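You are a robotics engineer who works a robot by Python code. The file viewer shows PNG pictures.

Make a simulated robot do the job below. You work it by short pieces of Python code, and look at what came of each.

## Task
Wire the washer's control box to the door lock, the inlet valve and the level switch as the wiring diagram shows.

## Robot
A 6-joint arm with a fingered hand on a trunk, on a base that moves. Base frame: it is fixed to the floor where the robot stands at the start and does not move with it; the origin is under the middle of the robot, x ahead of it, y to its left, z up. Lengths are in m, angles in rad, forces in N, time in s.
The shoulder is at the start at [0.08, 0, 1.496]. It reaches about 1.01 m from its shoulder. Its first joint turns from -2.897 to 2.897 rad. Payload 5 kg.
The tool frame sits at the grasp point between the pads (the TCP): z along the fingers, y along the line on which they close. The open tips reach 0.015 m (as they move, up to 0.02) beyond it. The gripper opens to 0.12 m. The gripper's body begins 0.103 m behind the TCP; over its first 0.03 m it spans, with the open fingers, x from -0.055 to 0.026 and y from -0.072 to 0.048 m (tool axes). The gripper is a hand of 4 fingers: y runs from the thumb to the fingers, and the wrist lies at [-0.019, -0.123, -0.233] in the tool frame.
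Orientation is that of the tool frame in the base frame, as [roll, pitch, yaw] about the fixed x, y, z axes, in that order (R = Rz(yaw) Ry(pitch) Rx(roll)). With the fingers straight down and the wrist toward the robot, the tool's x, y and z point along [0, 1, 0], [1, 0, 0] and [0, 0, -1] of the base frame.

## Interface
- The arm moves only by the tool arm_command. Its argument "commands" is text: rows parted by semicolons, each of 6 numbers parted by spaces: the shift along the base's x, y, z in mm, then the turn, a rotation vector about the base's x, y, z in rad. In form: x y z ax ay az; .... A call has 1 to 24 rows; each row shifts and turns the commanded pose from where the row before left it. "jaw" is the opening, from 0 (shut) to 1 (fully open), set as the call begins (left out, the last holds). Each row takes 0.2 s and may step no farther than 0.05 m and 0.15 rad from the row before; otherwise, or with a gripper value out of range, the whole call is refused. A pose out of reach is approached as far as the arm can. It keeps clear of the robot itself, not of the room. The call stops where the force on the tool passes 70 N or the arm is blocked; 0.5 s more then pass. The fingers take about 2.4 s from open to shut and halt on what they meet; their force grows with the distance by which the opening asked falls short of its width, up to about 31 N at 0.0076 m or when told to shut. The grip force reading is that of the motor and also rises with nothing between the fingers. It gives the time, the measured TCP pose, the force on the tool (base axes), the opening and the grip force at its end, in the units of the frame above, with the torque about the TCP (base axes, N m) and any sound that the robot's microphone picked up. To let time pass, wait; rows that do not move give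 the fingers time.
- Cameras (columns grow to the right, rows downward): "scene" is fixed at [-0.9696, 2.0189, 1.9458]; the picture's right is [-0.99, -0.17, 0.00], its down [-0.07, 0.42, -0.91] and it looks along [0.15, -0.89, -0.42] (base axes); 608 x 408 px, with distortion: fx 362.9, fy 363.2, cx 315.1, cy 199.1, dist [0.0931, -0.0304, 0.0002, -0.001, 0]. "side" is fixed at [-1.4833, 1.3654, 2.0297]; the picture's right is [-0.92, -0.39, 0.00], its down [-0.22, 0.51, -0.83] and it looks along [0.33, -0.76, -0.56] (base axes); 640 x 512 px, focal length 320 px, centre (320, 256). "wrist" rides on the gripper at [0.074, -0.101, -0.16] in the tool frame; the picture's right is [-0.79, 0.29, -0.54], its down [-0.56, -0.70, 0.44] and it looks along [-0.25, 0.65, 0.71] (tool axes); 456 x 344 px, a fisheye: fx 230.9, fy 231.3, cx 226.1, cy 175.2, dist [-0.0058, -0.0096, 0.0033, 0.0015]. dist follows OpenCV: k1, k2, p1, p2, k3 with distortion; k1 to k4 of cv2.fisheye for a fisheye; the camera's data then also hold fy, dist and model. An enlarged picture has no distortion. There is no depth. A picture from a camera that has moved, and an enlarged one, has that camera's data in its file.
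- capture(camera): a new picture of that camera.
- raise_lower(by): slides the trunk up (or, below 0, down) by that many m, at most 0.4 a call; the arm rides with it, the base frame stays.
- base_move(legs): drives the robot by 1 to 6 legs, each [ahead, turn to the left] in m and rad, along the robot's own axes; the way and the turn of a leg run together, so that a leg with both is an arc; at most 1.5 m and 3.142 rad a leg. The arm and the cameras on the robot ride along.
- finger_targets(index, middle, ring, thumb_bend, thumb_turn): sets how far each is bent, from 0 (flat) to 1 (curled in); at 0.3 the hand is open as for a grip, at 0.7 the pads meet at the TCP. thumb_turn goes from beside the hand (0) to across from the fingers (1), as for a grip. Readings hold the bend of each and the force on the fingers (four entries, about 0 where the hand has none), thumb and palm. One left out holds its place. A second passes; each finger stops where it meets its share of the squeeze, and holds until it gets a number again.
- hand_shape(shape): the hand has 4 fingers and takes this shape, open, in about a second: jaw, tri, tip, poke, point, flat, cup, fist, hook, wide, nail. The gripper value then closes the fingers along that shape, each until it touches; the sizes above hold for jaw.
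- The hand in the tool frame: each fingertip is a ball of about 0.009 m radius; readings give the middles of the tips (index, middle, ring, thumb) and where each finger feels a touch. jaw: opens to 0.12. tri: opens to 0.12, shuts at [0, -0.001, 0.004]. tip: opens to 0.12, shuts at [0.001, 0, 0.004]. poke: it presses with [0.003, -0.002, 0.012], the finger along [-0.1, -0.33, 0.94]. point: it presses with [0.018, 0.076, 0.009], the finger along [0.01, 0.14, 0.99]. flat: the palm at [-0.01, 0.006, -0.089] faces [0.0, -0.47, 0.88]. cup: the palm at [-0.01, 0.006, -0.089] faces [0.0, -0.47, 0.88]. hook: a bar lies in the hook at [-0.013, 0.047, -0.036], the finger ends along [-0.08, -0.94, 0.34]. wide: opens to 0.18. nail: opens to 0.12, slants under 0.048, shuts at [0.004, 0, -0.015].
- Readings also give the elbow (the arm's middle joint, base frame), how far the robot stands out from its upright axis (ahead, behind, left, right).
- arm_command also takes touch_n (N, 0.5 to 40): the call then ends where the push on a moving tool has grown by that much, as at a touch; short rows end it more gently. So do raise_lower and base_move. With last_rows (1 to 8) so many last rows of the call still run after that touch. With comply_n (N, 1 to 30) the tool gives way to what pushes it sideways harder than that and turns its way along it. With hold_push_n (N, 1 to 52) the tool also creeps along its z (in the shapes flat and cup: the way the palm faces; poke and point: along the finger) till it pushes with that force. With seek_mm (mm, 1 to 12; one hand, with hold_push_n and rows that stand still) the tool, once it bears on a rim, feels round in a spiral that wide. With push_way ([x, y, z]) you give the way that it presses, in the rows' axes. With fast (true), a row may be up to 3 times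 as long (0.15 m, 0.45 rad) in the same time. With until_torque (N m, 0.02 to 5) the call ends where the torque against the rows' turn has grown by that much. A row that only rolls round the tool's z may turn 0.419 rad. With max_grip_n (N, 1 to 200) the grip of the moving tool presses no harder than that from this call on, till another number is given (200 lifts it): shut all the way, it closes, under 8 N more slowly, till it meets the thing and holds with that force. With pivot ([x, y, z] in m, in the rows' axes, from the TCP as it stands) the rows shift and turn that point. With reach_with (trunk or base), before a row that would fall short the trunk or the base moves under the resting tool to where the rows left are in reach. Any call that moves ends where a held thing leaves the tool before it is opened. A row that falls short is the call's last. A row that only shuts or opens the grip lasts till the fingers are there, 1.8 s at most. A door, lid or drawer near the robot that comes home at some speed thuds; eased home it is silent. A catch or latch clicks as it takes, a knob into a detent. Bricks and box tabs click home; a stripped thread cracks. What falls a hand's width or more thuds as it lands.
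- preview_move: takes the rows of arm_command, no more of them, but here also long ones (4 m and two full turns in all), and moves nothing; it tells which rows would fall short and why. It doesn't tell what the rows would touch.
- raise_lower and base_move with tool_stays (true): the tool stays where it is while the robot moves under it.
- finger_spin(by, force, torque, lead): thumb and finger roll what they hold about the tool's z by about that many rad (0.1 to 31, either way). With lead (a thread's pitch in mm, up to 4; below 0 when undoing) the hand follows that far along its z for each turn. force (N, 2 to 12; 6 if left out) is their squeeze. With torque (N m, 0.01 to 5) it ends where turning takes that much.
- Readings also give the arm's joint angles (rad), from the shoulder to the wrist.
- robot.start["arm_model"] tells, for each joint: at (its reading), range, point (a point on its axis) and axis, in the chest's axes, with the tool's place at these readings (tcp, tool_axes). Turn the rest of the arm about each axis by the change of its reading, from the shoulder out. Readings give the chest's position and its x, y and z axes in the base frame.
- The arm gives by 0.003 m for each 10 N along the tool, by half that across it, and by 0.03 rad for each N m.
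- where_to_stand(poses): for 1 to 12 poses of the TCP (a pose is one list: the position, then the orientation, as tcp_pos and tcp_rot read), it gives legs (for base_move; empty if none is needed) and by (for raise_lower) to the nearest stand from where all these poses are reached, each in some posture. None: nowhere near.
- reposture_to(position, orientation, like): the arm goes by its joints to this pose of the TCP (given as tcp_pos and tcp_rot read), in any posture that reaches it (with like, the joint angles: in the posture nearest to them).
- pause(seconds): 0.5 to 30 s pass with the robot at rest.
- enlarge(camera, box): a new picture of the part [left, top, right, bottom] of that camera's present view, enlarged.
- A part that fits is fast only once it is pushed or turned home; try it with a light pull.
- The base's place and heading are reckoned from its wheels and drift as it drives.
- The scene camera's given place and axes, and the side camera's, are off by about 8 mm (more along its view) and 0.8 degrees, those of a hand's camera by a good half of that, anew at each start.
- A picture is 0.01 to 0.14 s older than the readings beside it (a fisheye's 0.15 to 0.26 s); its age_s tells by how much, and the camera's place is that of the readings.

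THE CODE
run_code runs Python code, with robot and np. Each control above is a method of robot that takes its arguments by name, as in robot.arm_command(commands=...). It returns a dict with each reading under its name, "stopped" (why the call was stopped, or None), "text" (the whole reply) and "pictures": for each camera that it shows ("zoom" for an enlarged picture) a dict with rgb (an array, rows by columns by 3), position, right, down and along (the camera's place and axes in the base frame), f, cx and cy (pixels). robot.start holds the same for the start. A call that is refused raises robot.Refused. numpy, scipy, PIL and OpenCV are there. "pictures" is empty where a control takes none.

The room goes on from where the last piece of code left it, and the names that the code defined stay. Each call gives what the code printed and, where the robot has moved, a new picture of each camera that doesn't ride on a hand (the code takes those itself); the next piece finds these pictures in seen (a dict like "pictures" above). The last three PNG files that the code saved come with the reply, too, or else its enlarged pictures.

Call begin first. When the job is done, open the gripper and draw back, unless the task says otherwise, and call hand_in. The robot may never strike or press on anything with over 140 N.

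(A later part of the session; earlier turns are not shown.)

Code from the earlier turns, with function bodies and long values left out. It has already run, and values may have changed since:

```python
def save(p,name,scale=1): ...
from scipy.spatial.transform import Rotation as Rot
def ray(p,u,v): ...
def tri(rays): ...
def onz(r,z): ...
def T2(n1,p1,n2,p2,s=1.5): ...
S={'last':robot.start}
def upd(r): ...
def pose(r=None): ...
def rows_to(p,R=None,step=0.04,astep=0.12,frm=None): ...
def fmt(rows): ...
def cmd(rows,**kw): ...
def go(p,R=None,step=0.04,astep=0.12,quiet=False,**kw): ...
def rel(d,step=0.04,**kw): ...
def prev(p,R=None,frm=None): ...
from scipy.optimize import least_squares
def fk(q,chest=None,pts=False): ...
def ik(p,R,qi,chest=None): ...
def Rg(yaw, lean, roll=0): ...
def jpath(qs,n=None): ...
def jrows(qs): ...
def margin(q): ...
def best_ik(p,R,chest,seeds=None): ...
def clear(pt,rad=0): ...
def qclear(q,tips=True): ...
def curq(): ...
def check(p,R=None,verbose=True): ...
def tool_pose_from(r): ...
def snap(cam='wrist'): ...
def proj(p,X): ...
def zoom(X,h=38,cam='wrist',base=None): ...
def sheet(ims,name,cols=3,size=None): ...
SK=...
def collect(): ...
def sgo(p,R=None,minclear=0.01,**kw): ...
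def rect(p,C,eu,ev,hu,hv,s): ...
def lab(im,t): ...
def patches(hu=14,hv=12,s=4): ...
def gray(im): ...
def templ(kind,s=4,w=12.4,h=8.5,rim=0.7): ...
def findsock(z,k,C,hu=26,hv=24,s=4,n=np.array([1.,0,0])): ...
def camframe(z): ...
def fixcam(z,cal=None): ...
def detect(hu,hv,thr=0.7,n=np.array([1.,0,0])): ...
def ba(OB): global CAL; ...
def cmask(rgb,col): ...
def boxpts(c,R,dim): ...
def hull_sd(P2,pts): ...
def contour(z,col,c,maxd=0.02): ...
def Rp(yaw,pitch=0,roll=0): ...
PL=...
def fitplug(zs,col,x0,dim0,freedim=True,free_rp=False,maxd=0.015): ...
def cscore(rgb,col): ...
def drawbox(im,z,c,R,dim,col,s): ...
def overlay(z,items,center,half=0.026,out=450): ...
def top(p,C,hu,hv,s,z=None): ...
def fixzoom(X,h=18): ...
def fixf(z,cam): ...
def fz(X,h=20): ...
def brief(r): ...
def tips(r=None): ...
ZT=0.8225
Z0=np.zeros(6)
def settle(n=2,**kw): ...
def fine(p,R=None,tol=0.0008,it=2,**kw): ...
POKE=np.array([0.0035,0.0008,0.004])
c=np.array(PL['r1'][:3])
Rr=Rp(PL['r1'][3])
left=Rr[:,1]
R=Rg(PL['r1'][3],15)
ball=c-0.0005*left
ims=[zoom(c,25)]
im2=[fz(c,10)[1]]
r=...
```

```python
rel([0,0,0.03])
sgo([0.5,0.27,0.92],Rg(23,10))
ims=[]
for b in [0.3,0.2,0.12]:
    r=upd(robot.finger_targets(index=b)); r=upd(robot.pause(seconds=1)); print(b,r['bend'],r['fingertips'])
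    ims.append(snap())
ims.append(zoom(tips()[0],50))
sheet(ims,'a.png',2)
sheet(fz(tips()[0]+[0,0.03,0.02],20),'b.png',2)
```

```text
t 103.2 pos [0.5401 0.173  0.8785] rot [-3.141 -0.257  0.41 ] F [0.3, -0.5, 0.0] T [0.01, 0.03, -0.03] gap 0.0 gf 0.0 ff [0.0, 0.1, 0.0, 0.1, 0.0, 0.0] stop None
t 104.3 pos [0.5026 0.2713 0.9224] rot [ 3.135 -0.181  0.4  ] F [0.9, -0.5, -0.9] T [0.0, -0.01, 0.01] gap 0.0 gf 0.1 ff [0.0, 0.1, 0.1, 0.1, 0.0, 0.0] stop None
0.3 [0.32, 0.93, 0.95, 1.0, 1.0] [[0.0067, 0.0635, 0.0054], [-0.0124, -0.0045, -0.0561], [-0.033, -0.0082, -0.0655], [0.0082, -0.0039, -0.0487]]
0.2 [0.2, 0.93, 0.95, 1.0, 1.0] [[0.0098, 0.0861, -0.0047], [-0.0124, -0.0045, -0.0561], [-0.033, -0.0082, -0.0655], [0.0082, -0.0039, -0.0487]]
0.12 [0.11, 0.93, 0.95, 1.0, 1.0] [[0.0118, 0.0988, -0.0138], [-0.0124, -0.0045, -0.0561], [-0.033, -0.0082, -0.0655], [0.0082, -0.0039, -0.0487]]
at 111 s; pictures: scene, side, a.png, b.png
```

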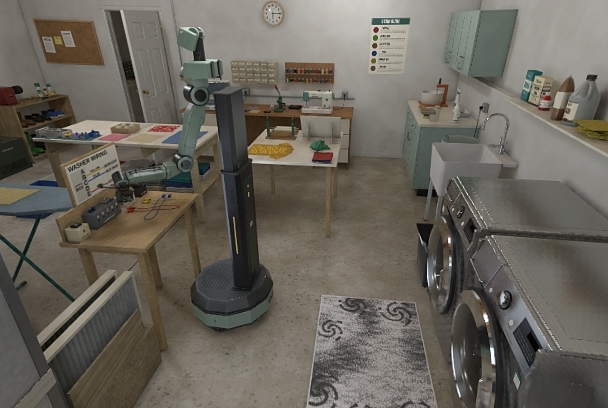

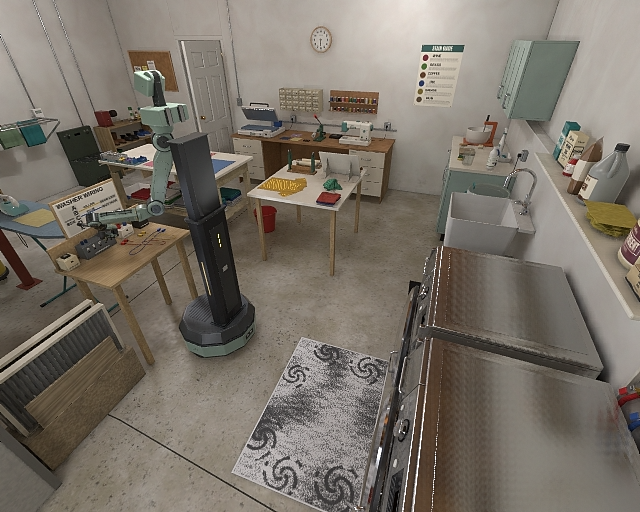

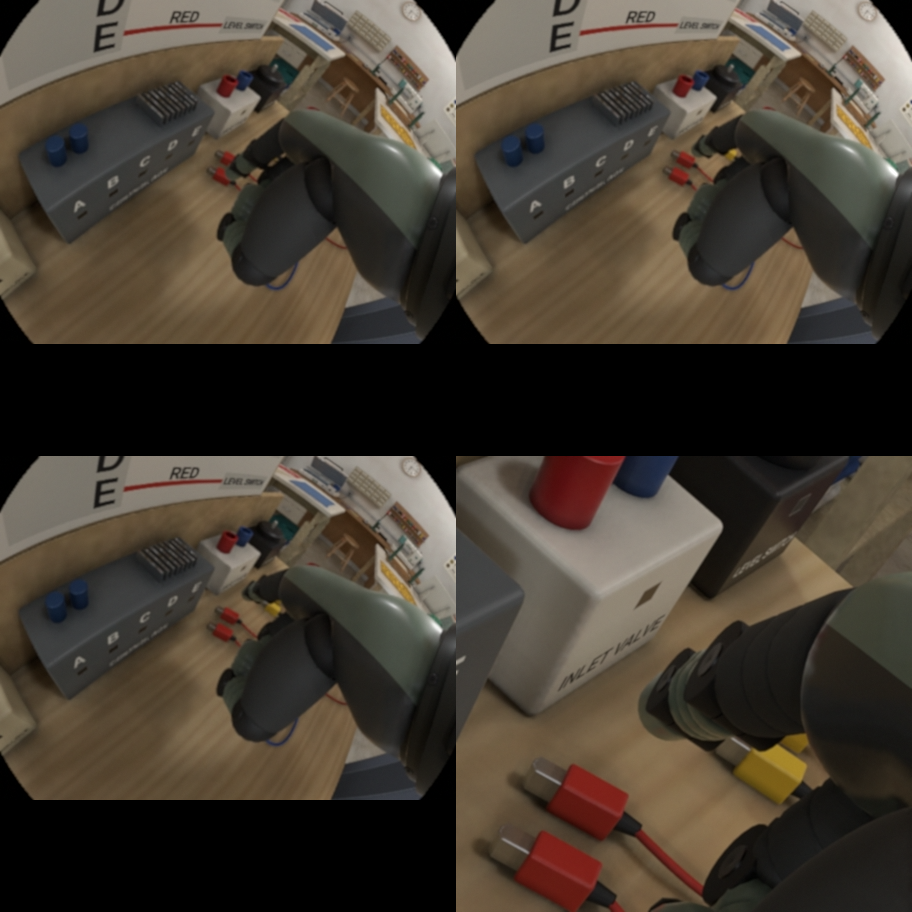

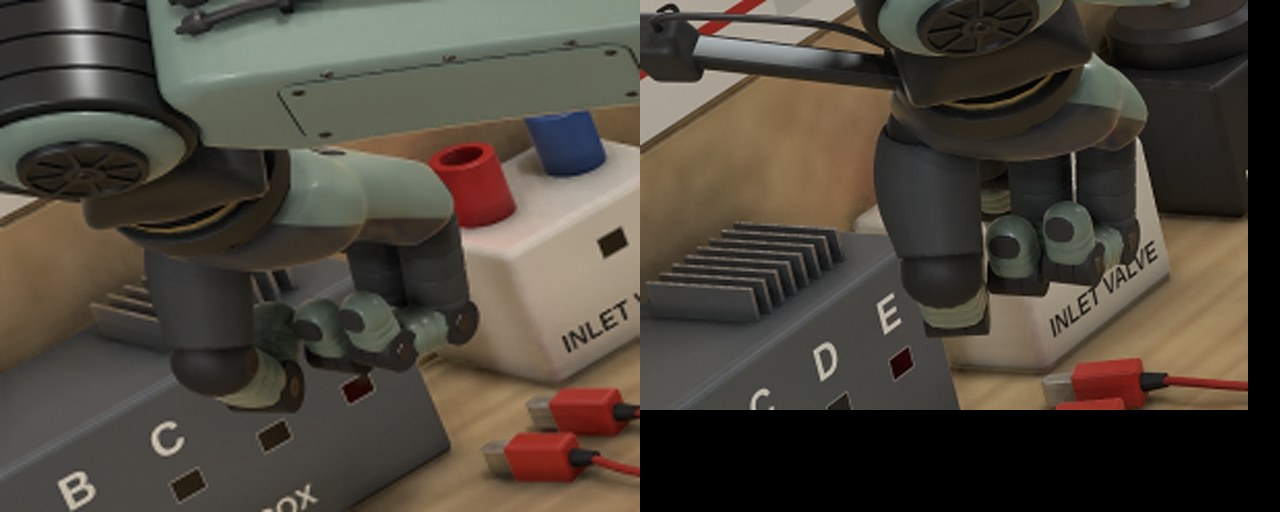

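```python
DIM=[24.3,13.0,16.3]
def fit1(zs,col,x0,rolls=(0,),zfix=True,maxd=0.02,verbose=True):
    # plug lying on the table: x,y,yaw for the given rolls
    out=[]
    for ro in rolls:
        zc=0.8312 if ro==0 else 0.8296
        obs=[(z,contour(z,col,[x0[0],x0[1],zc],maxd)) for z in zs]; obs=[(z,c) for z,c in obs if c is not None]
        if not obs: return None
        def f(x):
            B=boxpts([x[0]/1000,x[1]/1000,zc],Rp(x[2],0,ro),np.array(DIM)/1000)
            return np.concatenate([hull_sd(proj(z,B),c[0])/c[1]*1000 for z,c in obs])
        s=least_squares(f,[x0[0]*1000,x0[1]*1000,x0[3]],loss='soft_l1',f_scale=1); s=least_squares(f,s.x,loss='cauchy',f_scale=0.5)
        out.append((s.cost,ro,[s.x[0]/1000,s.x[1]/1000,zc,s.x[2]],np.median(np.abs(s.fun))))
        if verbose: print(' roll',ro,'cost',round(s.cost,1),np.array(out[-1][2]),'med',round(out[-1][3],2),len(obs))
    return min(out,key=lambda t:t[0])
z=fixcam(zoom(PL['r1'][:3],30)); o=fit1([z],'r',PL['r1'],(0,90)); PL['r1']=o[2]
c=np.array(PL['r1'][:3]); Rr=Rp(PL['r1'][3]); left=Rr[:,1]
R=Rg(PL['r1'][3],10); PAD=np.array(S['last']['fingertips'][0])
ball=c+0.001*left; ball[2]=0.848
sgo(ball-R@PAD+[0,0,0.03],R,minclear=-0.02)
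fine(ball-R@PAD+[0,0,0.005],R,tol=0.0007)
r=settle(12,hold_push_n=3,push_way=[0,0,-1]); brief(r); print((tips()[0]-c)@Rr)
ims=[zoom(c,20)]
for i in range(5):
    r=cmd([np.r_[left*1.0,0,0,0]]*3+[Z0,Z0]); brief(r); print((tips()[0]-c)@Rr,r['fingertips'][0])
    ims.append(zoom(c,20))
sheet(ims,'a.png',3,456)
```

```text
roll 0 cost 2.3 [ 0.5516  0.1598  0.8312 22.9881] med 0.18 1
 roll 90 cost 2.6 [ 0.5519  0.1584  0.8296 22.4868] med 0.1 1
t 111.5 pos [0.5034 0.2487 0.8616] rot [ 3.142 -0.169  0.408] F [0.4, 0.8, 0.4] T [0.03, -0.01, -0.02] gap 0.0939 gf 0.1 ff [0.0, 0.0, 0.0, 0.1, 0.0, 0.1] stop None
t 113.7 pos [0.5031 0.2506 0.8375] rot [ 3.14 -0.17  0.4 ] F [0.2, -0.2, -0.4] T [0.01, 0.01, -0.06] gap 0.0939 gf 0.0 ff [0.0, 0.0, 0.0, 0.0, 0.1, 0.0] stop None
   >> mean force: [-0.04, -0.19, 0.05]
t 116.6 pos [0.5028 0.248  0.8284] rot [ 3.133 -0.174  0.398] F [-0.2, 1.2, 2.3] T [-0.2, -0.13, 0.05] gap 0.0951 gf 1.1 ff [2.0, 0.0, 0.0, 0.1, 0.0, 0.1] stop None
   >> mean force: [0.17, -0.28, 1.29] | touch: [[0.011, 0.102, -0.0074], -, -, -]
[-0.0022 -0.0011  0.0136]
t 118.1 pos [0.5016 0.2518 0.8302] rot [ 3.126 -0.179  0.402] F [0.4, -0.8, 7.0] T [-0.6, -0.29, 0.05] gap 0.0934 gf 2.9 ff [6.2, 0.1, 0.0, 0.0, 0.0, 0.1] stop None
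   >> mean force: [0.99, -1.01, 6.0] | touch: [[0.0093, 0.0997, -0.0062], -, -, -]
[-0.0021  0.0067  0.0139] [0.0104, 0.0977, -0.0117]
t 119.6 pos [0.5005 0.255  0.8295] rot [ 3.126 -0.18   0.403] F [0.4, 0.3, 4.4] T [-0.39, -0.21, 0.03] gap 0.093 gf 2.2 ff [3.8, 0.0, 0.0, 0.0, 0.1, 0.0] stop None
   >> mean force: [-1.11, 0.03, 7.05] | touch: [[0.01, 0.1003, -0.0053], -, -, -]
[-0.0018  0.0101  0.0132] [0.0104, 0.0977, -0.0117]
t 121.2 pos [0.4988 0.2573 0.8284] rot [ 3.136 -0.176  0.4  ] F [0.5, 0.3, 2.1] T [-0.21, -0.12, 0.05] gap 0.096 gf 1.0 ff [2.5, 0.1, 0.0, 0.1, 0.1, 0.0] stop None
   >> mean force: [0.67, 0.1, 2.88] | touch: [[0.0109, 0.104, -0.0078], -, -, -]
[-0.0018  0.0079  0.0149] [0.0118, 0.1025, -0.0153]
t 122.2 pos [0.4995 0.2605 0.8284] rot [ 3.137 -0.176  0.4  ] F [-0.8, -0.5, 2.2] T [-0.24, -0.15, 0.0] gap 0.096 gf 0.9 ff [2.3, 0.0, 0.0, 0.0, 0.0, 0.0] stop None
   >> mean force: [0.01, 0.51, 2.75] | touch: [[0.0108, 0.1049, -0.0088], -, -, -]
[0.0001 0.0106 0.0148] [0.0118, 0.1025, -0.0153]
t 123.3 pos [0.4987 0.2615 0.8273] rot [ 3.138 -0.177  0.402] F [-0.1, 0.9, 1.7] T [-0.25, -0.13, 0.01] gap 0.0959 gf 0.9 ff [2.3, 0.0, 0.0, 0.0, 0.1, 0.0] stop None
   >> mean force: [0.32, -0.09, 2.75] | touch: [[0.0112, 0.106, -0.0086], -, -, -]
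[-0.      0.0118  0.0136] [0.0118, 0.1025, -0.0153]
at 123 s; pictures: scene, side, a.png
```

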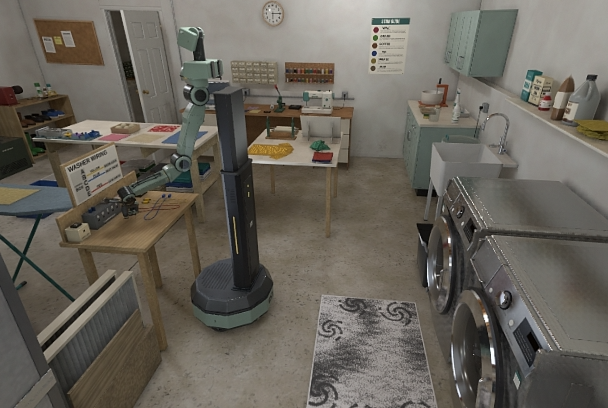

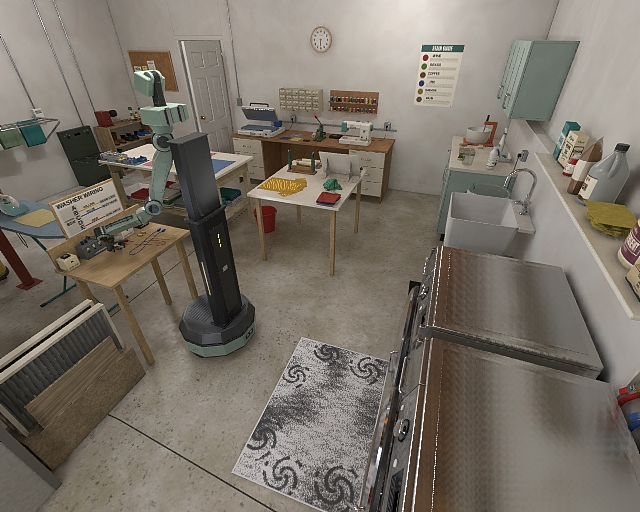

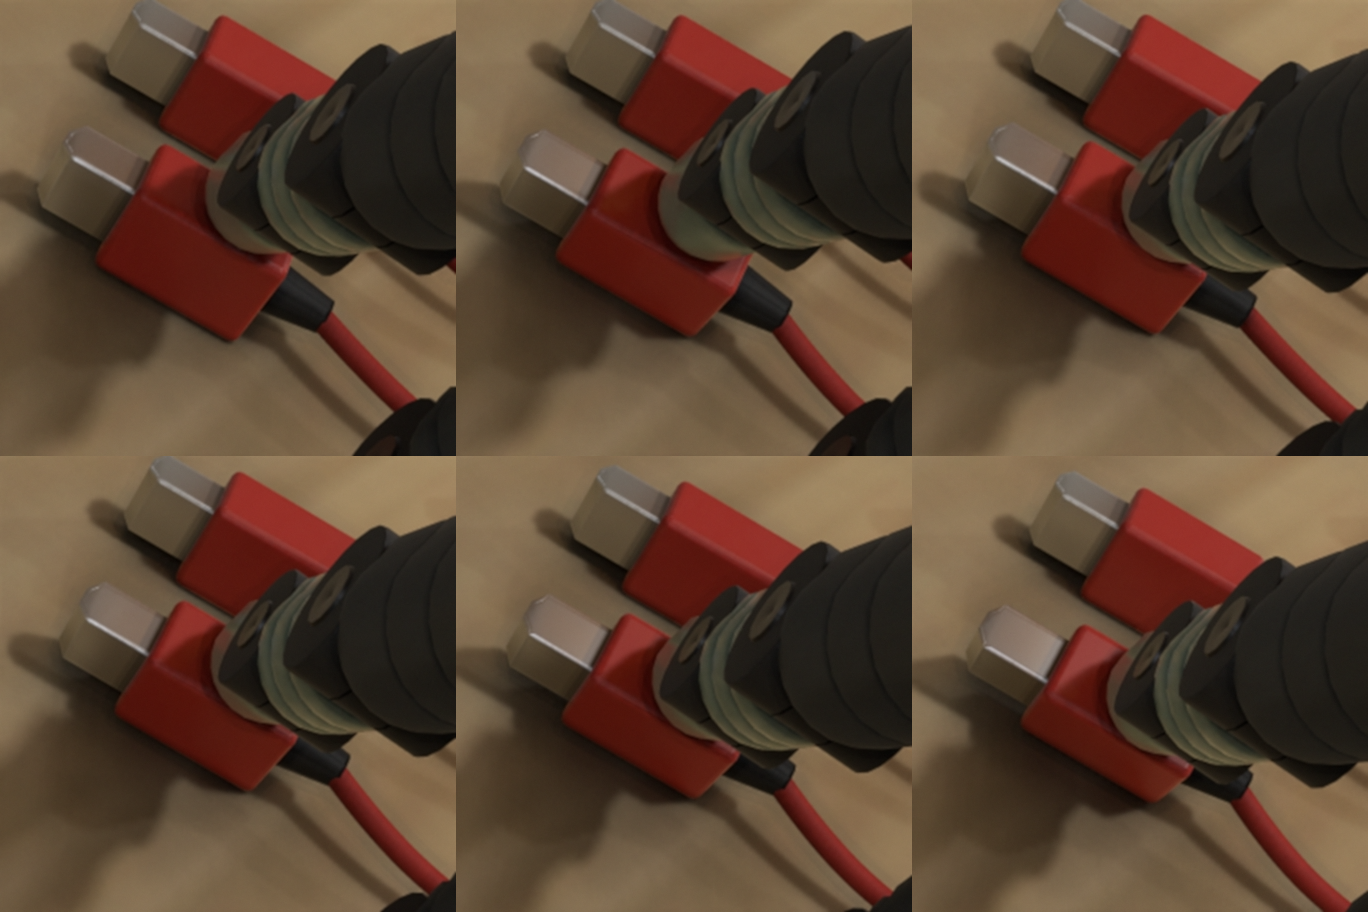

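```python
ims=[]
for i in range(6):
    r=cmd([np.r_[left*1.0,0,0,0]]*3+[Z0]); brief(r); print((tips()[0]-c)@Rr,r['fingertips'][0])
    ims.append(zoom(c+left*0.008,20))
    if r['finger forces'][0]<0.4: break
sheet(ims,'a.png',3,456)
```

```text
t 124.4 pos [0.4957 0.2651 0.8284] rot [ 3.14  -0.177  0.403] F [-0.4, 0.5, 1.8] T [-0.17, -0.06, 0.07] gap 0.0949 gf 0.6 ff [2.0, 0.0, 0.0, 0.0, 0.0, 0.1] stop None
   >> touch: [[0.0103, 0.1063, -0.0093], -, -, -]
[-0.0008  0.0186  0.0135] [0.0121, 0.1002, -0.0142]
t 125.4 pos [0.4941 0.2681 0.8282] rot [ 3.141 -0.175  0.401] F [0.0, 1.0, 1.2] T [-0.15, -0.04, 0.08] gap 0.0946 gf 0.8 ff [1.9, 0.0, 0.1, 0.0, 0.1, 0.0] stop None
   >> touch: [[0.0095, 0.1079, -0.0113], -, -, -]
[-0.0015  0.0227  0.0129] [0.0118, 0.0994, -0.014]
t 126.8 pos [0.4926 0.2699 0.8269] rot [-3.14  -0.174  0.397] F [0.4, -0.6, 0.4] T [-0.03, -0.01, 0.0] gap 0.0923 gf 0.4 ff [0.2, 0.0, 0.0, 0.0, 0.0, 0.0] stop None
   >> touch: [[0.0061, 0.1075, -0.0088], -, -, -]
[-0.0035  0.0272  0.0087] [0.0103, 0.0971, -0.0115]
at 127 s; pictures: scene, side, a.png
```

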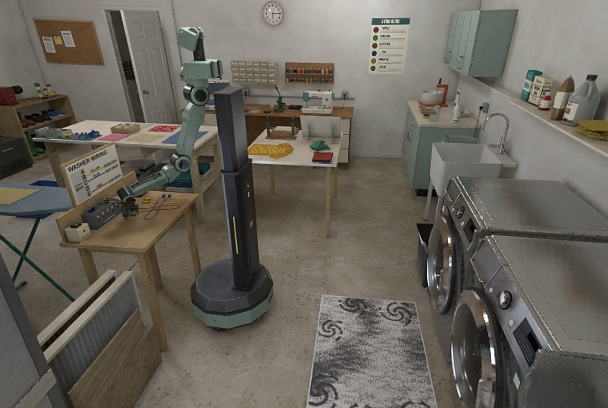

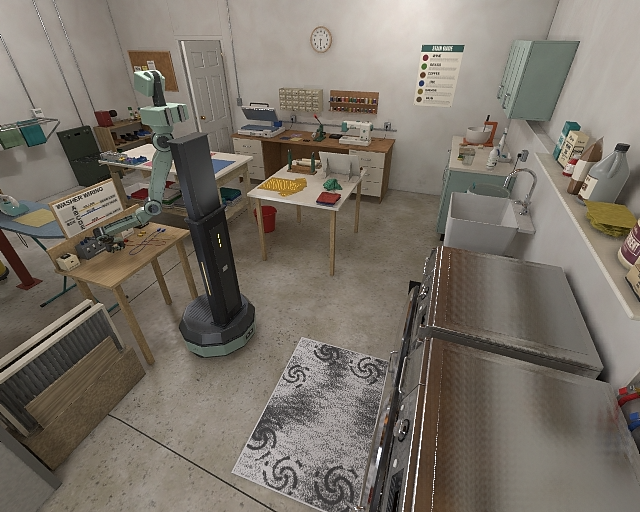

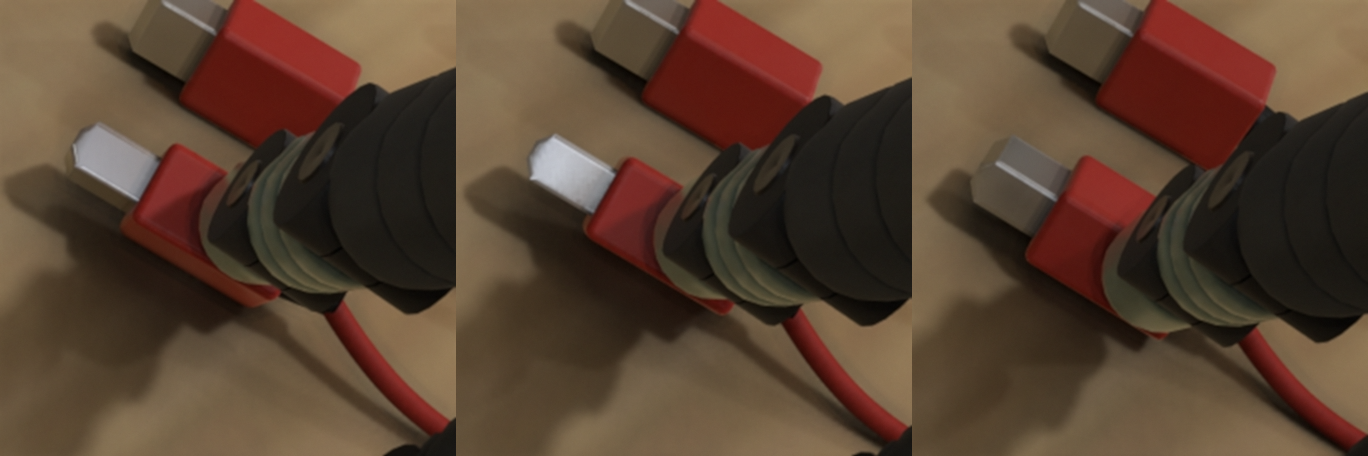

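```python
cmd([np.r_[left*1.5+[0,0,2],0,0,0]]*2); rel([0,0,0.03],step=0.01)
r=upd(robot.hand_shape(shape='tip')); r=settle(6,jaw=0.28); r=upd(robot.pause(seconds=1)); print(r['fingertips'],r['finger_gap'])
x0=list(c+left*0.015)+[23]
zs=[fixcam(zoom(x0[:3],25))]
sgo([0.535,0.17,0.9],Rg(23,25)); settle()
zs.append(fixcam(zoom(x0[:3],25)))
o=fit1(zs,'r',x0,(0,90)); 
def plugov(z,c,Rm):
    return overlay(z,[(np.array(c),Rm,np.array(DIM)/1000,(0,255,0)),(np.array(c)+Rm@[0.0182,0,0],Rm,[.012,.008,.012],(0,255,255))],np.array(c)+Rm@[0.006,0,0])
sheet([plugov(z,o[2][:3],Rp(o[2][3],0,o[1])) for z in zs]+[fz(x0[:3],10)[1]],'a.png',3,450)
```

```text
t 129.0 pos [0.4916 0.272  0.8613] rot [-3.138 -0.174  0.397] F [-0.4, 0.2, -0.9] T [-0.02, 0.0, 0.02] gap 0.0939 gf 0.1 ff [0.1, 0.0, 0.0, 0.0, 0.0, 0.0] stop None
[[0.0004, 0.0259, 0.0046], [-0.0107, -0.004, -0.0546], [-0.033, -0.0082, -0.0655], [0.0001, -0.0266, 0.003]] 0.0338
t 134.9 pos [0.535  0.1694 0.9004] rot [-3.134 -0.436  0.403] F [-0.2, 0.3, 0.0] T [-0.04, -0.03, 0.03] gap 0.0334 gf 0.0 ff [0.0, 0.0, 0.0, 0.1, 0.1, 0.1] stop None
Traceback (most recent call last):
  File "code31", line 11, in <module>
    sheet([plugov(z,o[2][:3],Rp(o[2][3],0,o[1])) for z in zs]+[fz(x0[:3],10)[1]],'a.png',3,450)
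                    ~^^^
TypeError: 'NoneType' object is not subscriptable
at 135 s; pictures: scene, side, 393_zoom.png, 398_zoom.png
```

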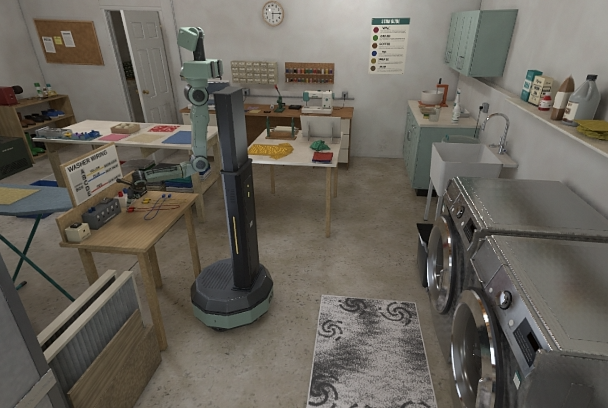

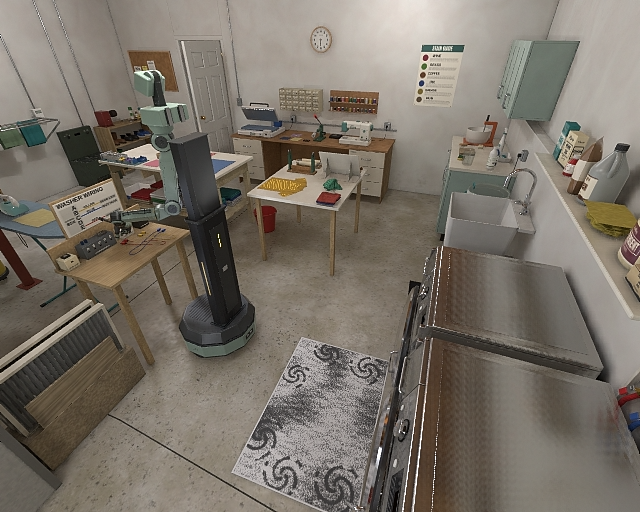

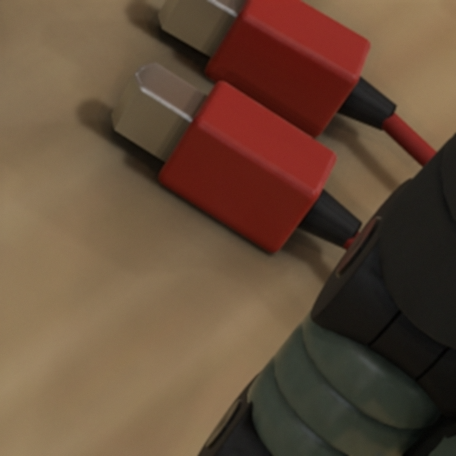

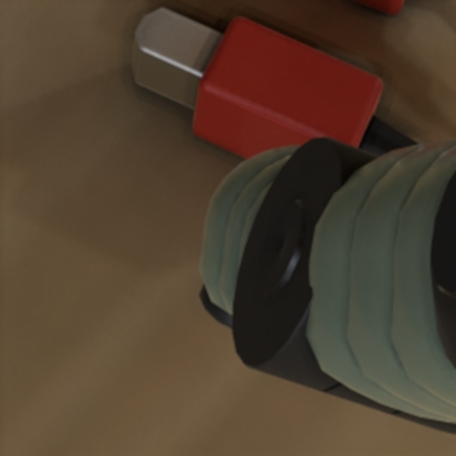

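```python
r=upd(robot.hand_shape(shape='poke'))
sgo([0.565,0.075,0.93],Rg(23,25)); settle(3)
z=fixcam(zoom([0.558,0.14,0.83],38)); 
for k,x0 in [('r1',[0.553,0.155,0.831,23]),('r2',PL['r2'])]:
    o=fit1([z],'r',x0,(0,90),maxd=0.012); PL[k]=fit1([z],'r',x0,(0,),maxd=0.012,verbose=False)[2]
def plugov(z,c,Rm):
    return overlay(z,[(np.array(c),Rm,np.array(DIM)/1000,(0,255,0)),(np.array(c)+Rm@[0.0182,0,0],Rm,[.012,.008,.012],(0,255,255))],np.array(c)+Rm@[0.006,0,0])
sheet([z]+[plugov(z,PL[k][:3],Rp(PL[k][3])) for k in ['r1','r2']],'a.png',3,450)
```

```text
t 138.1 pos [0.5632 0.0746 0.9294] rot [-3.131 -0.437  0.399] F [-0.2, 0.2, 0.5] T [-0.01, 0.0, 0.0] gap 0.0 gf 0.0 ff [0.0, 0.0, 0.0, 0.0, 0.0, 0.0] stop None
 roll 0 cost 3.4 [ 0.5522  0.156   0.8312 18.1321] med 0.2 1
 roll 90 cost 15.7 [ 0.5524  0.156   0.8296 10.0154] med 0.87 1
 roll 0 cost 5.2 [ 0.5661  0.1257  0.8312 22.6212] med 0.31 1
 roll 90 cost 11.0 [ 0.5666  0.1249  0.8296 21.4939] med 0.54 1
at 139 s; pictures: scene, side, a.png
```

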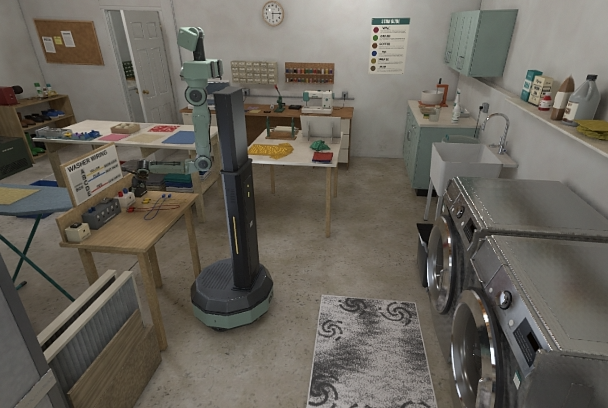

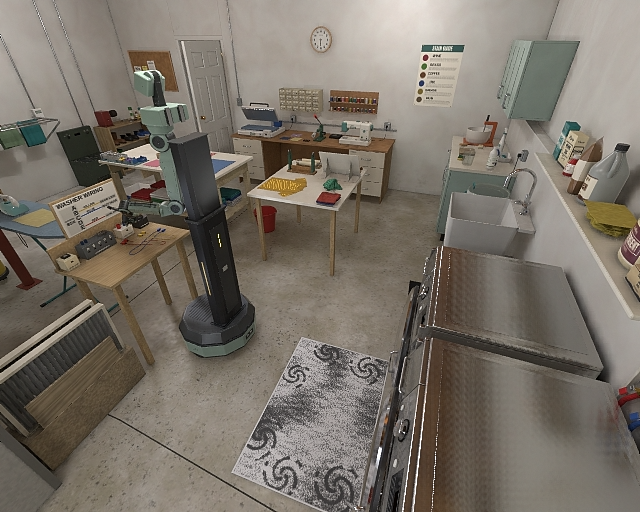

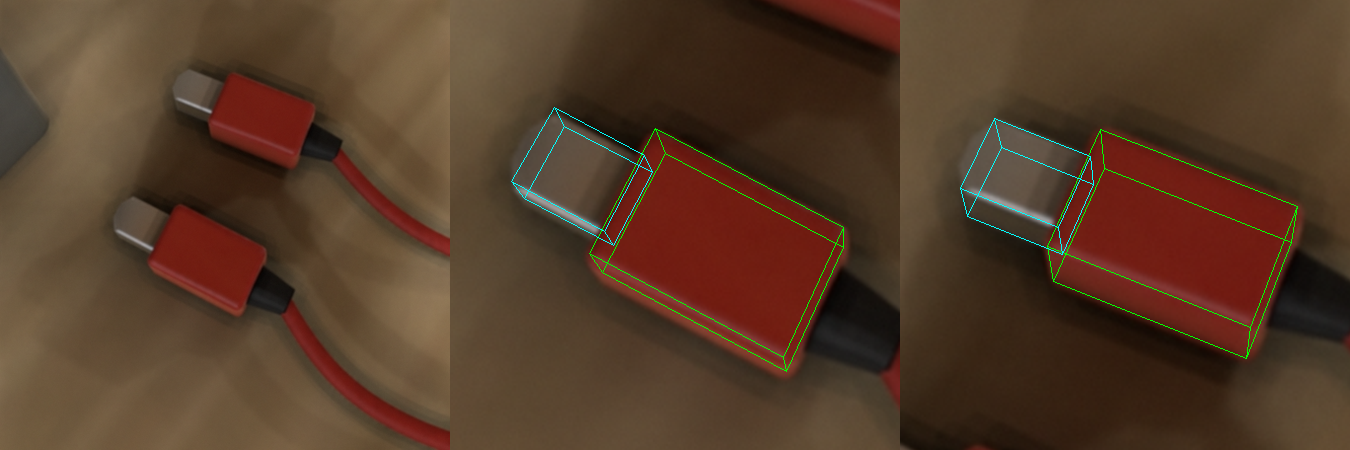

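```python
def arcpt(c,dirv,th,s=0.0145,rr=0.022):
    t=np.radians(th); piv=np.array([c[0],c[1],ZT])+dirv*0.0065
    return piv+dirv*(-rr*np.cos(t)+s*np.sin(t))+np.array([0,0,rr*np.sin(t)+s*np.cos(t)])
c=np.array(PL['r1'][:3]); Rr=Rp(20); left=Rr[:,1]
R=Rg(20,15); POKE=np.array(S['last']['fingertips'][0]); print(POKE)
b0=arcpt(c,left,0)-left*0.001
sgo(b0-R@POKE+[0,0,0.035],R,minclear=-0.02)
fine(b0-R@POKE+[0,0,0.014],R,tol=0.0006)
r=cmd([np.r_[0,0,-2,0,0,0]]*7+[Z0]); brief(r); print((tips()[0]-c)@Rr)
ims=[zoom(c+left*0.005,25)]; prevp=b0
for ths in [(0,8,16),(24,32),(40,48),(56,64),(72,80)]:
    rows=[]
    for th in ths:
        b=arcpt(c,left,th); rows.append(np.r_[(b-prevp)*1000,0,0,0]); prevp=b
    r=cmd(rows+[Z0]); brief(r); print((tips()[0]-c)@Rr)
    ims.append(zoom(c+left*0.005,25))
    if r['finger forces'][0]>6: break
sheet(ims,'a.png',3,456)
```

```text
[ 0.0039 -0.0001  0.0035]
t 140.1 pos [0.5551 0.1386 0.8735] rot [ 3.131 -0.259  0.349] F [0.1, 0.0, 0.9] T [0.0, -0.01, 0.0] gap 0.0 gf 0.1 ff [0.0, 0.0, 0.0, 0.0, 0.0, 0.0] stop None
t 142.2 pos [0.555  0.138  0.8536] rot [ 3.141 -0.26   0.345] F [-0.1, 0.7, -0.8] T [0.0, 0.01, 0.01] gap 0.0 gf 0.0 ff [0.0, 0.0, 0.0, 0.0, 0.0, 0.0] stop None
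   >> mean force: [-0.1, -0.08, 0.18]
t 144.2 pos [0.5554 0.139  0.8378] rot [ 3.141 -0.26   0.345] F [0.2, -0.3, -0.2] T [0.01, 0.01, -0.04] gap 0.0 gf 0.0 ff [0.0, 0.0, 0.1, 0.0, 0.0, 0.1] stop None
[ 0.0018 -0.017   0.0042]
t 145.2 pos [0.5528 0.1438 0.8454] rot [ 3.14  -0.262  0.347] F [-0.3, 0.2, -0.1] T [0.0, 0.01, 0.01] gap 0.0 gf 0.0 ff [0.0, 0.0, 0.0, 0.1, 0.0, 0.0] stop None
[ 0.0011 -0.0116  0.0118]
t 146.1 pos [0.5502 0.1511 0.8494] rot [ 3.14  -0.263  0.347] F [0.0, 0.9, 0.5] T [0.01, 0.0, 0.01] gap 0.0 gf 0.0 ff [0.0, 0.1, 0.1, 0.0, 0.0, 0.0] stop None
[ 0.0011 -0.0039  0.0158]
t 146.9 pos [0.5494 0.1568 0.8516] rot [ 3.141 -0.262  0.348] F [-0.6, -0.3, 0.2] T [0.05, 0.05, 0.0] gap 0.0 gf 0.0 ff [0.1, 0.0, 0.0, 0.0, 0.0, 0.1] stop None
[0.0023 0.0018 0.018 ]
t 147.5 pos [0.5451 0.1623 0.8523] rot [ 3.141 -0.263  0.345] F [-0.6, 0.1, 0.1] T [-0.01, -0.02, -0.02] gap 0.0 gf 0.1 ff [0.1, 0.1, 0.1, 0.0, 0.0, 0.1] stop None
[0.0001 0.0084 0.0187]
t 148.3 pos [0.5429 0.1705 0.8488] rot [ 3.141 -0.263  0.345] F [-0.4, 0.2, 0.0] T [-0.02, 0.0, -0.02] gap 0.0 gf 0.1 ff [0.1, 0.0, 0.0, 0.1, 0.0, 0.1] stop None
[0.0009 0.0169 0.0152]
at 148 s; pictures: scene, side, a.png
```

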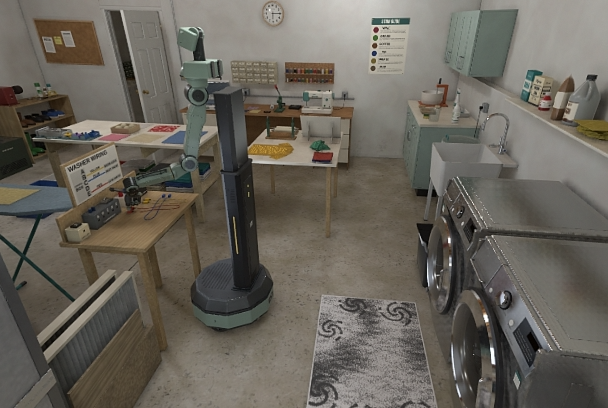

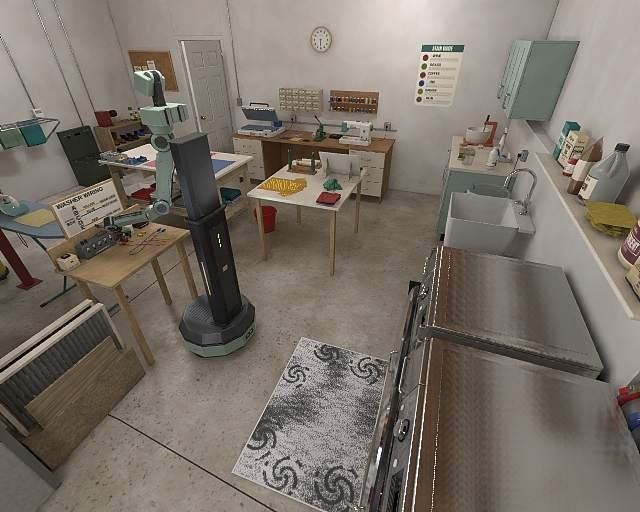

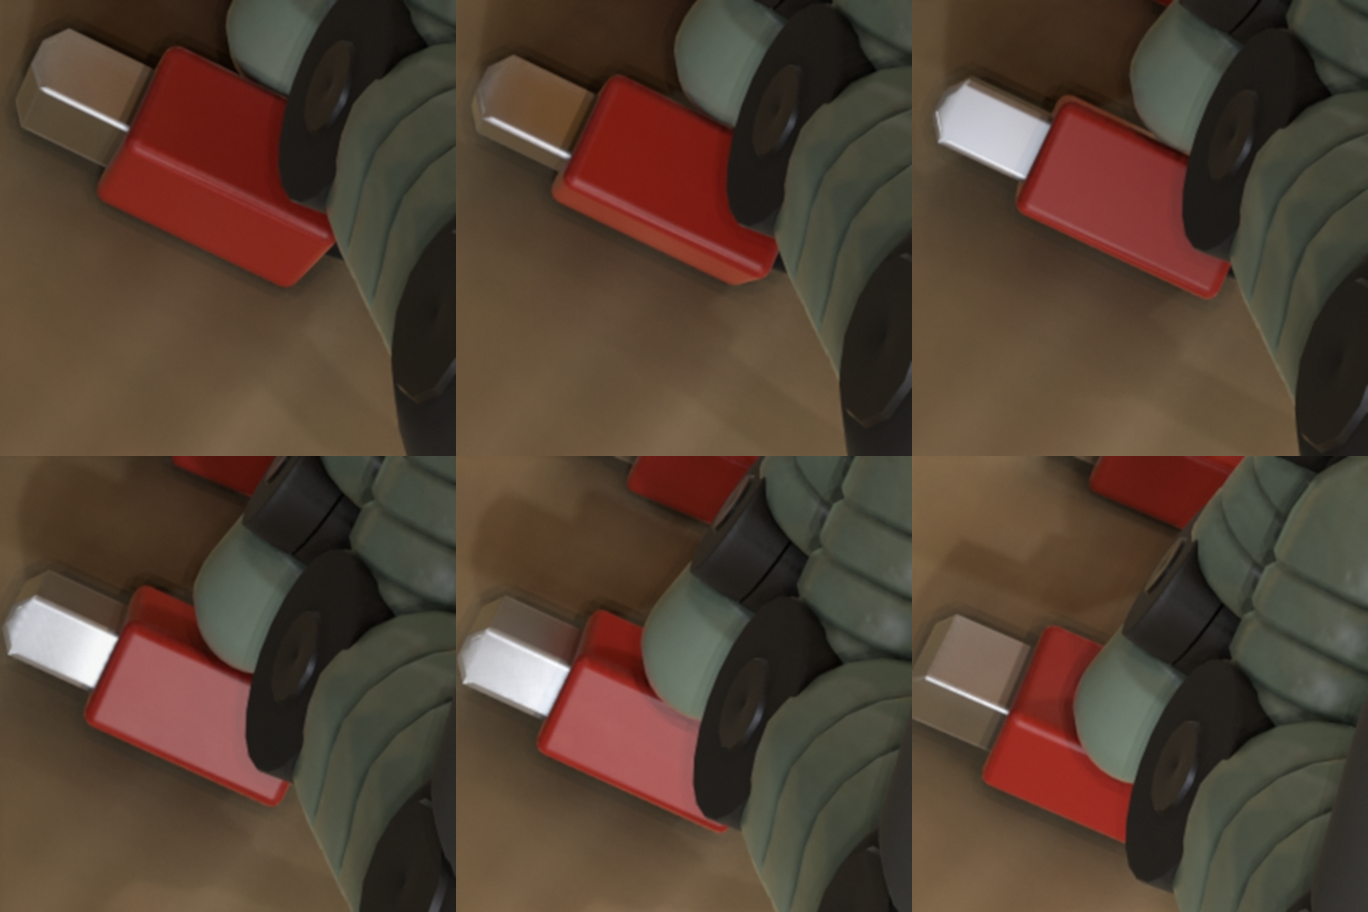

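```python
rel([0,0,0.03],step=0.005)
sgo([0.555,0.095,0.93],Rg(23,25)); upd(robot.pause(seconds=2))
z=fixcam(zoom([0.553,0.15,0.83],38)); 
o=fit1([z],'r',list(c+left*0.015)+[20],(0,90),maxd=0.012)
sheet([z]+[plugov(z,o[2][:3],Rp(o[2][3],0,o[1]))]+[fz(c,10)[1]],'a.png',3,450)
```

```text
t 150.0 pos [0.5435 0.1709 0.8796] rot [ 3.141 -0.263  0.345] F [-0.1, 0.0, -0.8] T [-0.03, 0.01, 0.01] gap 0.0 gf 0.0 ff [0.0, 0.1, 0.0, 0.0, 0.0, 0.0] stop None
t 151.1 pos [0.5558 0.0953 0.9313] rot [ 3.141 -0.442  0.409] F [0.2, -0.5, -0.2] T [-0.02, 0.02, -0.01] gap 0.0 gf 0.1 ff [0.0, 0.0, 0.1, 0.0, 0.1, 0.0] stop None
Traceback (most recent call last):
  File "code34", line 6, in <module>
    sheet([z]+[plugov(z,o[2][:3],Rp(o[2][3],0,o[1]))]+[fz(c,10)[1]],'a.png',3,450)
                        ~^^^
TypeError: 'NoneType' object is not subscriptable
at 153 s; pictures: scene, side, 436_zoom.png
```

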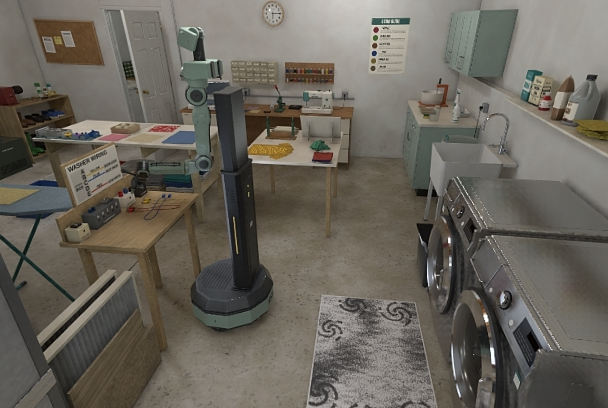

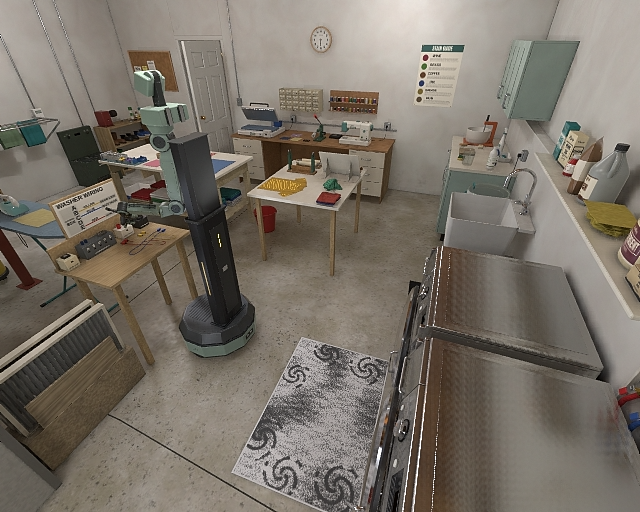

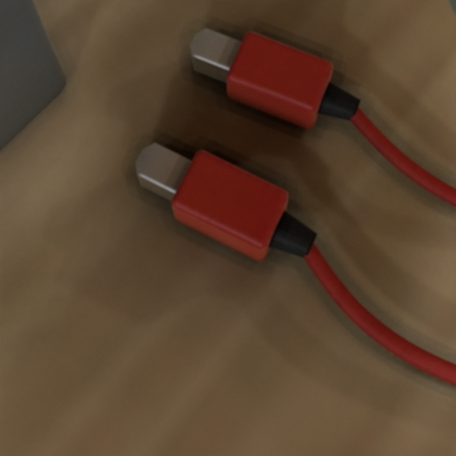

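```python
SY=2.7
for k in ['door','B','C','E','valve','level']:
    for a in [20,30]:
        q,e=ik(SK[k]-[0.012,0,0],Rg(SY,a,88),[0,0.2,0,1.3,0.6,-1.2,0.0]); js=fk(q,None,True)[2]
        print(k,a,q.round(2),round(e,4),round(margin(q),2),js[3].round(2),js[5].round(2))
r=upd(robot.hand_shape(shape='tip')); r=settle(8,jaw=0.11)
sgo([0.5,0.25,0.95],Rg(15,25,20))
for p,R in [([0.52,0.38,0.94],Rg(SY,25,55)),([0.52,0.44,0.92],Rg(SY,25,88))]: check(p,R)
print(S['last']['fingertips'],curq())
```

```text
door 20 [-0.58  0.47  0.    0.59  1.11 -0.58  1.63] 0.0 0.55 [0.26 0.12 1.2 ] [0.49 0.27 1.  ]
door 30 [-0.66  0.38  0.    0.73  0.92 -0.42  1.97] 0.0 0.7 [0.23 0.11 1.19] [0.46 0.29 1.  ]
B 20 [-0.25  0.23  0.    0.96  0.99 -0.91  1.58] 0.0 0.92 [0.21 0.03 1.16] [0.5  0.11 1.  ]
B 30 [-0.32  0.15  0.    1.08  0.94 -0.73  1.79] 0.0 1.04 [0.17 0.03 1.15] [0.46 0.13 1.  ]
C 20 [-0.15  0.21  0.    0.99  0.99 -0.99  1.53] 0.0 0.95 [0.2  0.02 1.16] [0.5  0.06 1.  ]
C 30 [-0.21  0.12  0.    1.11  0.95 -0.82  1.72] 0.0 1.07 [0.17 0.02 1.15] [0.47 0.08 1.  ]
E 20 [ 0.04  0.21  0.    0.99  0.97 -1.14  1.42] 0.0 0.87 [ 0.2  -0.01  1.16] [ 0.51 -0.02  1.  ]
E 30 [-0.    0.11  0.    1.13  0.97 -0.99  1.58] 0.0 1.02 [ 0.16 -0.    1.15] [ 0.47 -0.    1.  ]
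valve 20 [ 0.34  0.32  0.    0.84  0.93 -1.34  1.21] 0.0 0.67 [ 0.23 -0.06  1.17] [ 0.51 -0.15  1.  ]
valve 30 [ 0.33  0.19  0.    1.03  0.96 -1.23  1.36] 0.0 0.78 [ 0.19 -0.04  1.16] [ 0.48 -0.14  1.  ]
level 20 [ 0.6   0.68  0.    0.21  0.87 -1.32  0.85] 0.0101 0.17 [ 0.31 -0.16  1.26] [ 0.51 -0.3   1.01]
level 30 [ 0.62  0.46  0.    0.59  0.92 -1.35  1.07] 0.0 0.56 [ 0.26 -0.13  1.2 ] [ 0.48 -0.29  1.  ]
t 159.0 pos [0.4985 0.2475 0.9491] rot [-2.755 -0.406  0.096] F [0.1, 0.3, 0.1] T [0.0, 0.01, 0.0] gap 0.0107 gf 0.2 ff [0.0, 0.1, 0.0, 0.1, 0.1, 0.0] stop None
check err 0.0000 margin 0.42 clear 0.052 elbow x 0.12 [-0.7   0.12  0.    1.58 -0.01 -1.27  2.55]
check err 0.0000 margin 0.44 clear 0.006 elbow x 0.12 [-0.61  0.1   0.    1.28  0.69 -0.7   2.18]
[[0.0019, 0.015, 0.0049], [-0.0108, -0.0039, -0.0553], [-0.0333, -0.0079, -0.0648], [-0.0001, -0.0174, 0.0037]] [-0.726  0.038  0.     1.754 -0.447 -1.613  2.192]
at 159 s; pictures: scene, side
```

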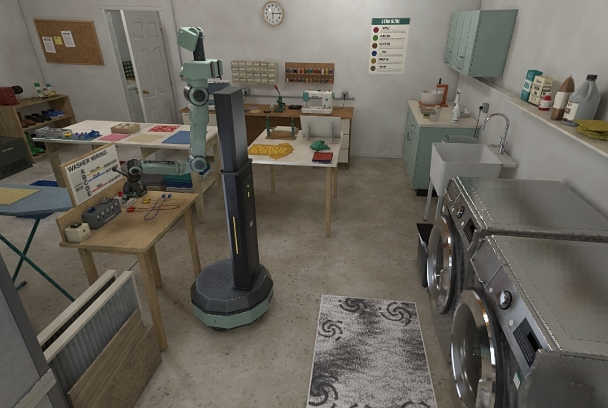

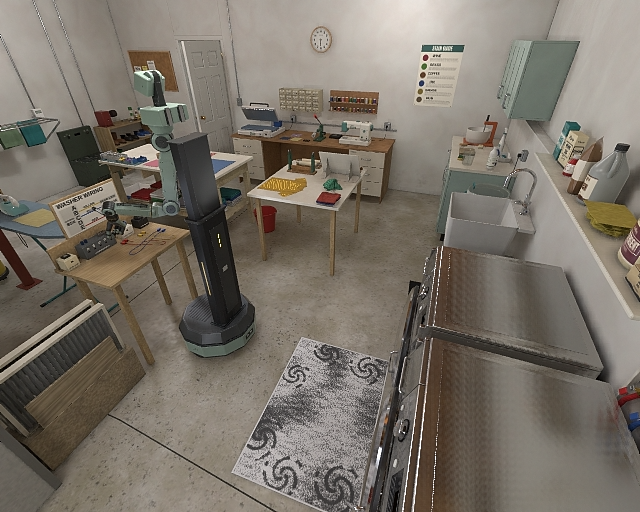

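```python
sgo([0.52,0.38,0.94],Rg(SY,25,55)); sgo([0.53,0.44,0.92],Rg(SY,25,90),minclear=-0.01)
fine([0.53,0.44,0.892],Rg(SY,25,90))
r=rel([0,0,-0.03],step=0.002,touch_n=2.5); r=upd(robot.pause(seconds=1)); brief(r); print(r['fingertips'])
print('TCP over bench',r['tcp_pos'][2]-ZT)
sheet(fz(pose()[0]+[-0.02,-0.04,0.0],22),'a.png',2); save(snap(),'b.png',2)
```

```text
t 160.7 pos [0.5185 0.3793 0.9397] rot [-2.132 -0.25  -0.314] F [-1.2, 0.6, 0.0] T [0.01, 0.01, 0.0] gap 0.0107 gf 0.1 ff [0.1, 0.0, 0.0, 0.0, 0.0, 0.1] stop None
t 162.3 pos [0.5317 0.4419 0.9199] rot [-1.572 -0.002 -0.388] F [-1.0, 0.2, -0.7] T [0.01, -0.05, -0.02] gap 0.0107 gf 0.1 ff [0.0, 0.0, 0.0, 0.0, 0.0, 0.0] stop None
t 164.4 pos [0.5288 0.4409 0.893 ] rot [-1.571  0.007 -0.39 ] F [0.7, 0.5, 0.5] T [-0.01, 0.0, 0.0] gap 0.0107 gf 0.1 ff [0.0, 0.0, 0.1, 0.0, 0.1, 0.1] stop None
   >> mean force: [-0.31, 0.14, 0.05]
t 167.5 pos [0.5309 0.4427 0.8704] rot [-1.574  0.006 -0.393] F [1.0, 0.2, 2.1] T [-0.03, 0.04, 0.0] gap 0.011 gf 0.0 ff [0.1, 1.9, 0.1, 0.1, 0.0, 0.1] stop stopped in row 13: the force on the tool changed by as much as was asked; the commanded pose now lies on the row's line, as far along as the tool got
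   >> touch: [-, [-0.0131, 0.0465, -0.0457], -, -] | stopped in row 13: the force on the tool changed by as much as was asked; the commanded pose now lies on the row's line, as far along as the tool got
t 168.5 pos [0.5308 0.4427 0.8705] rot [-1.574  0.001 -0.393] F [-0.5, 0.1, 2.5] T [-0.1, 0.09, -0.06] gap 0.0111 gf 0.1 ff [0.0, 3.1, 0.0, 0.0, 0.0, 0.0] stop None
   >> mean force: [-0.75, -0.03, 1.94] | touch: [-, [-0.0104, 0.0451, -0.0553], -, -]
[[0.0019, 0.015, 0.0049], [-0.0123, -0.0042, -0.0558], [-0.0333, -0.0079, -0.0648], [-0.0001, -0.0174, 0.0037]]
TCP over bench 0.04800000000000004
at 169 s; pictures: scene, side, a.png, b.png
```

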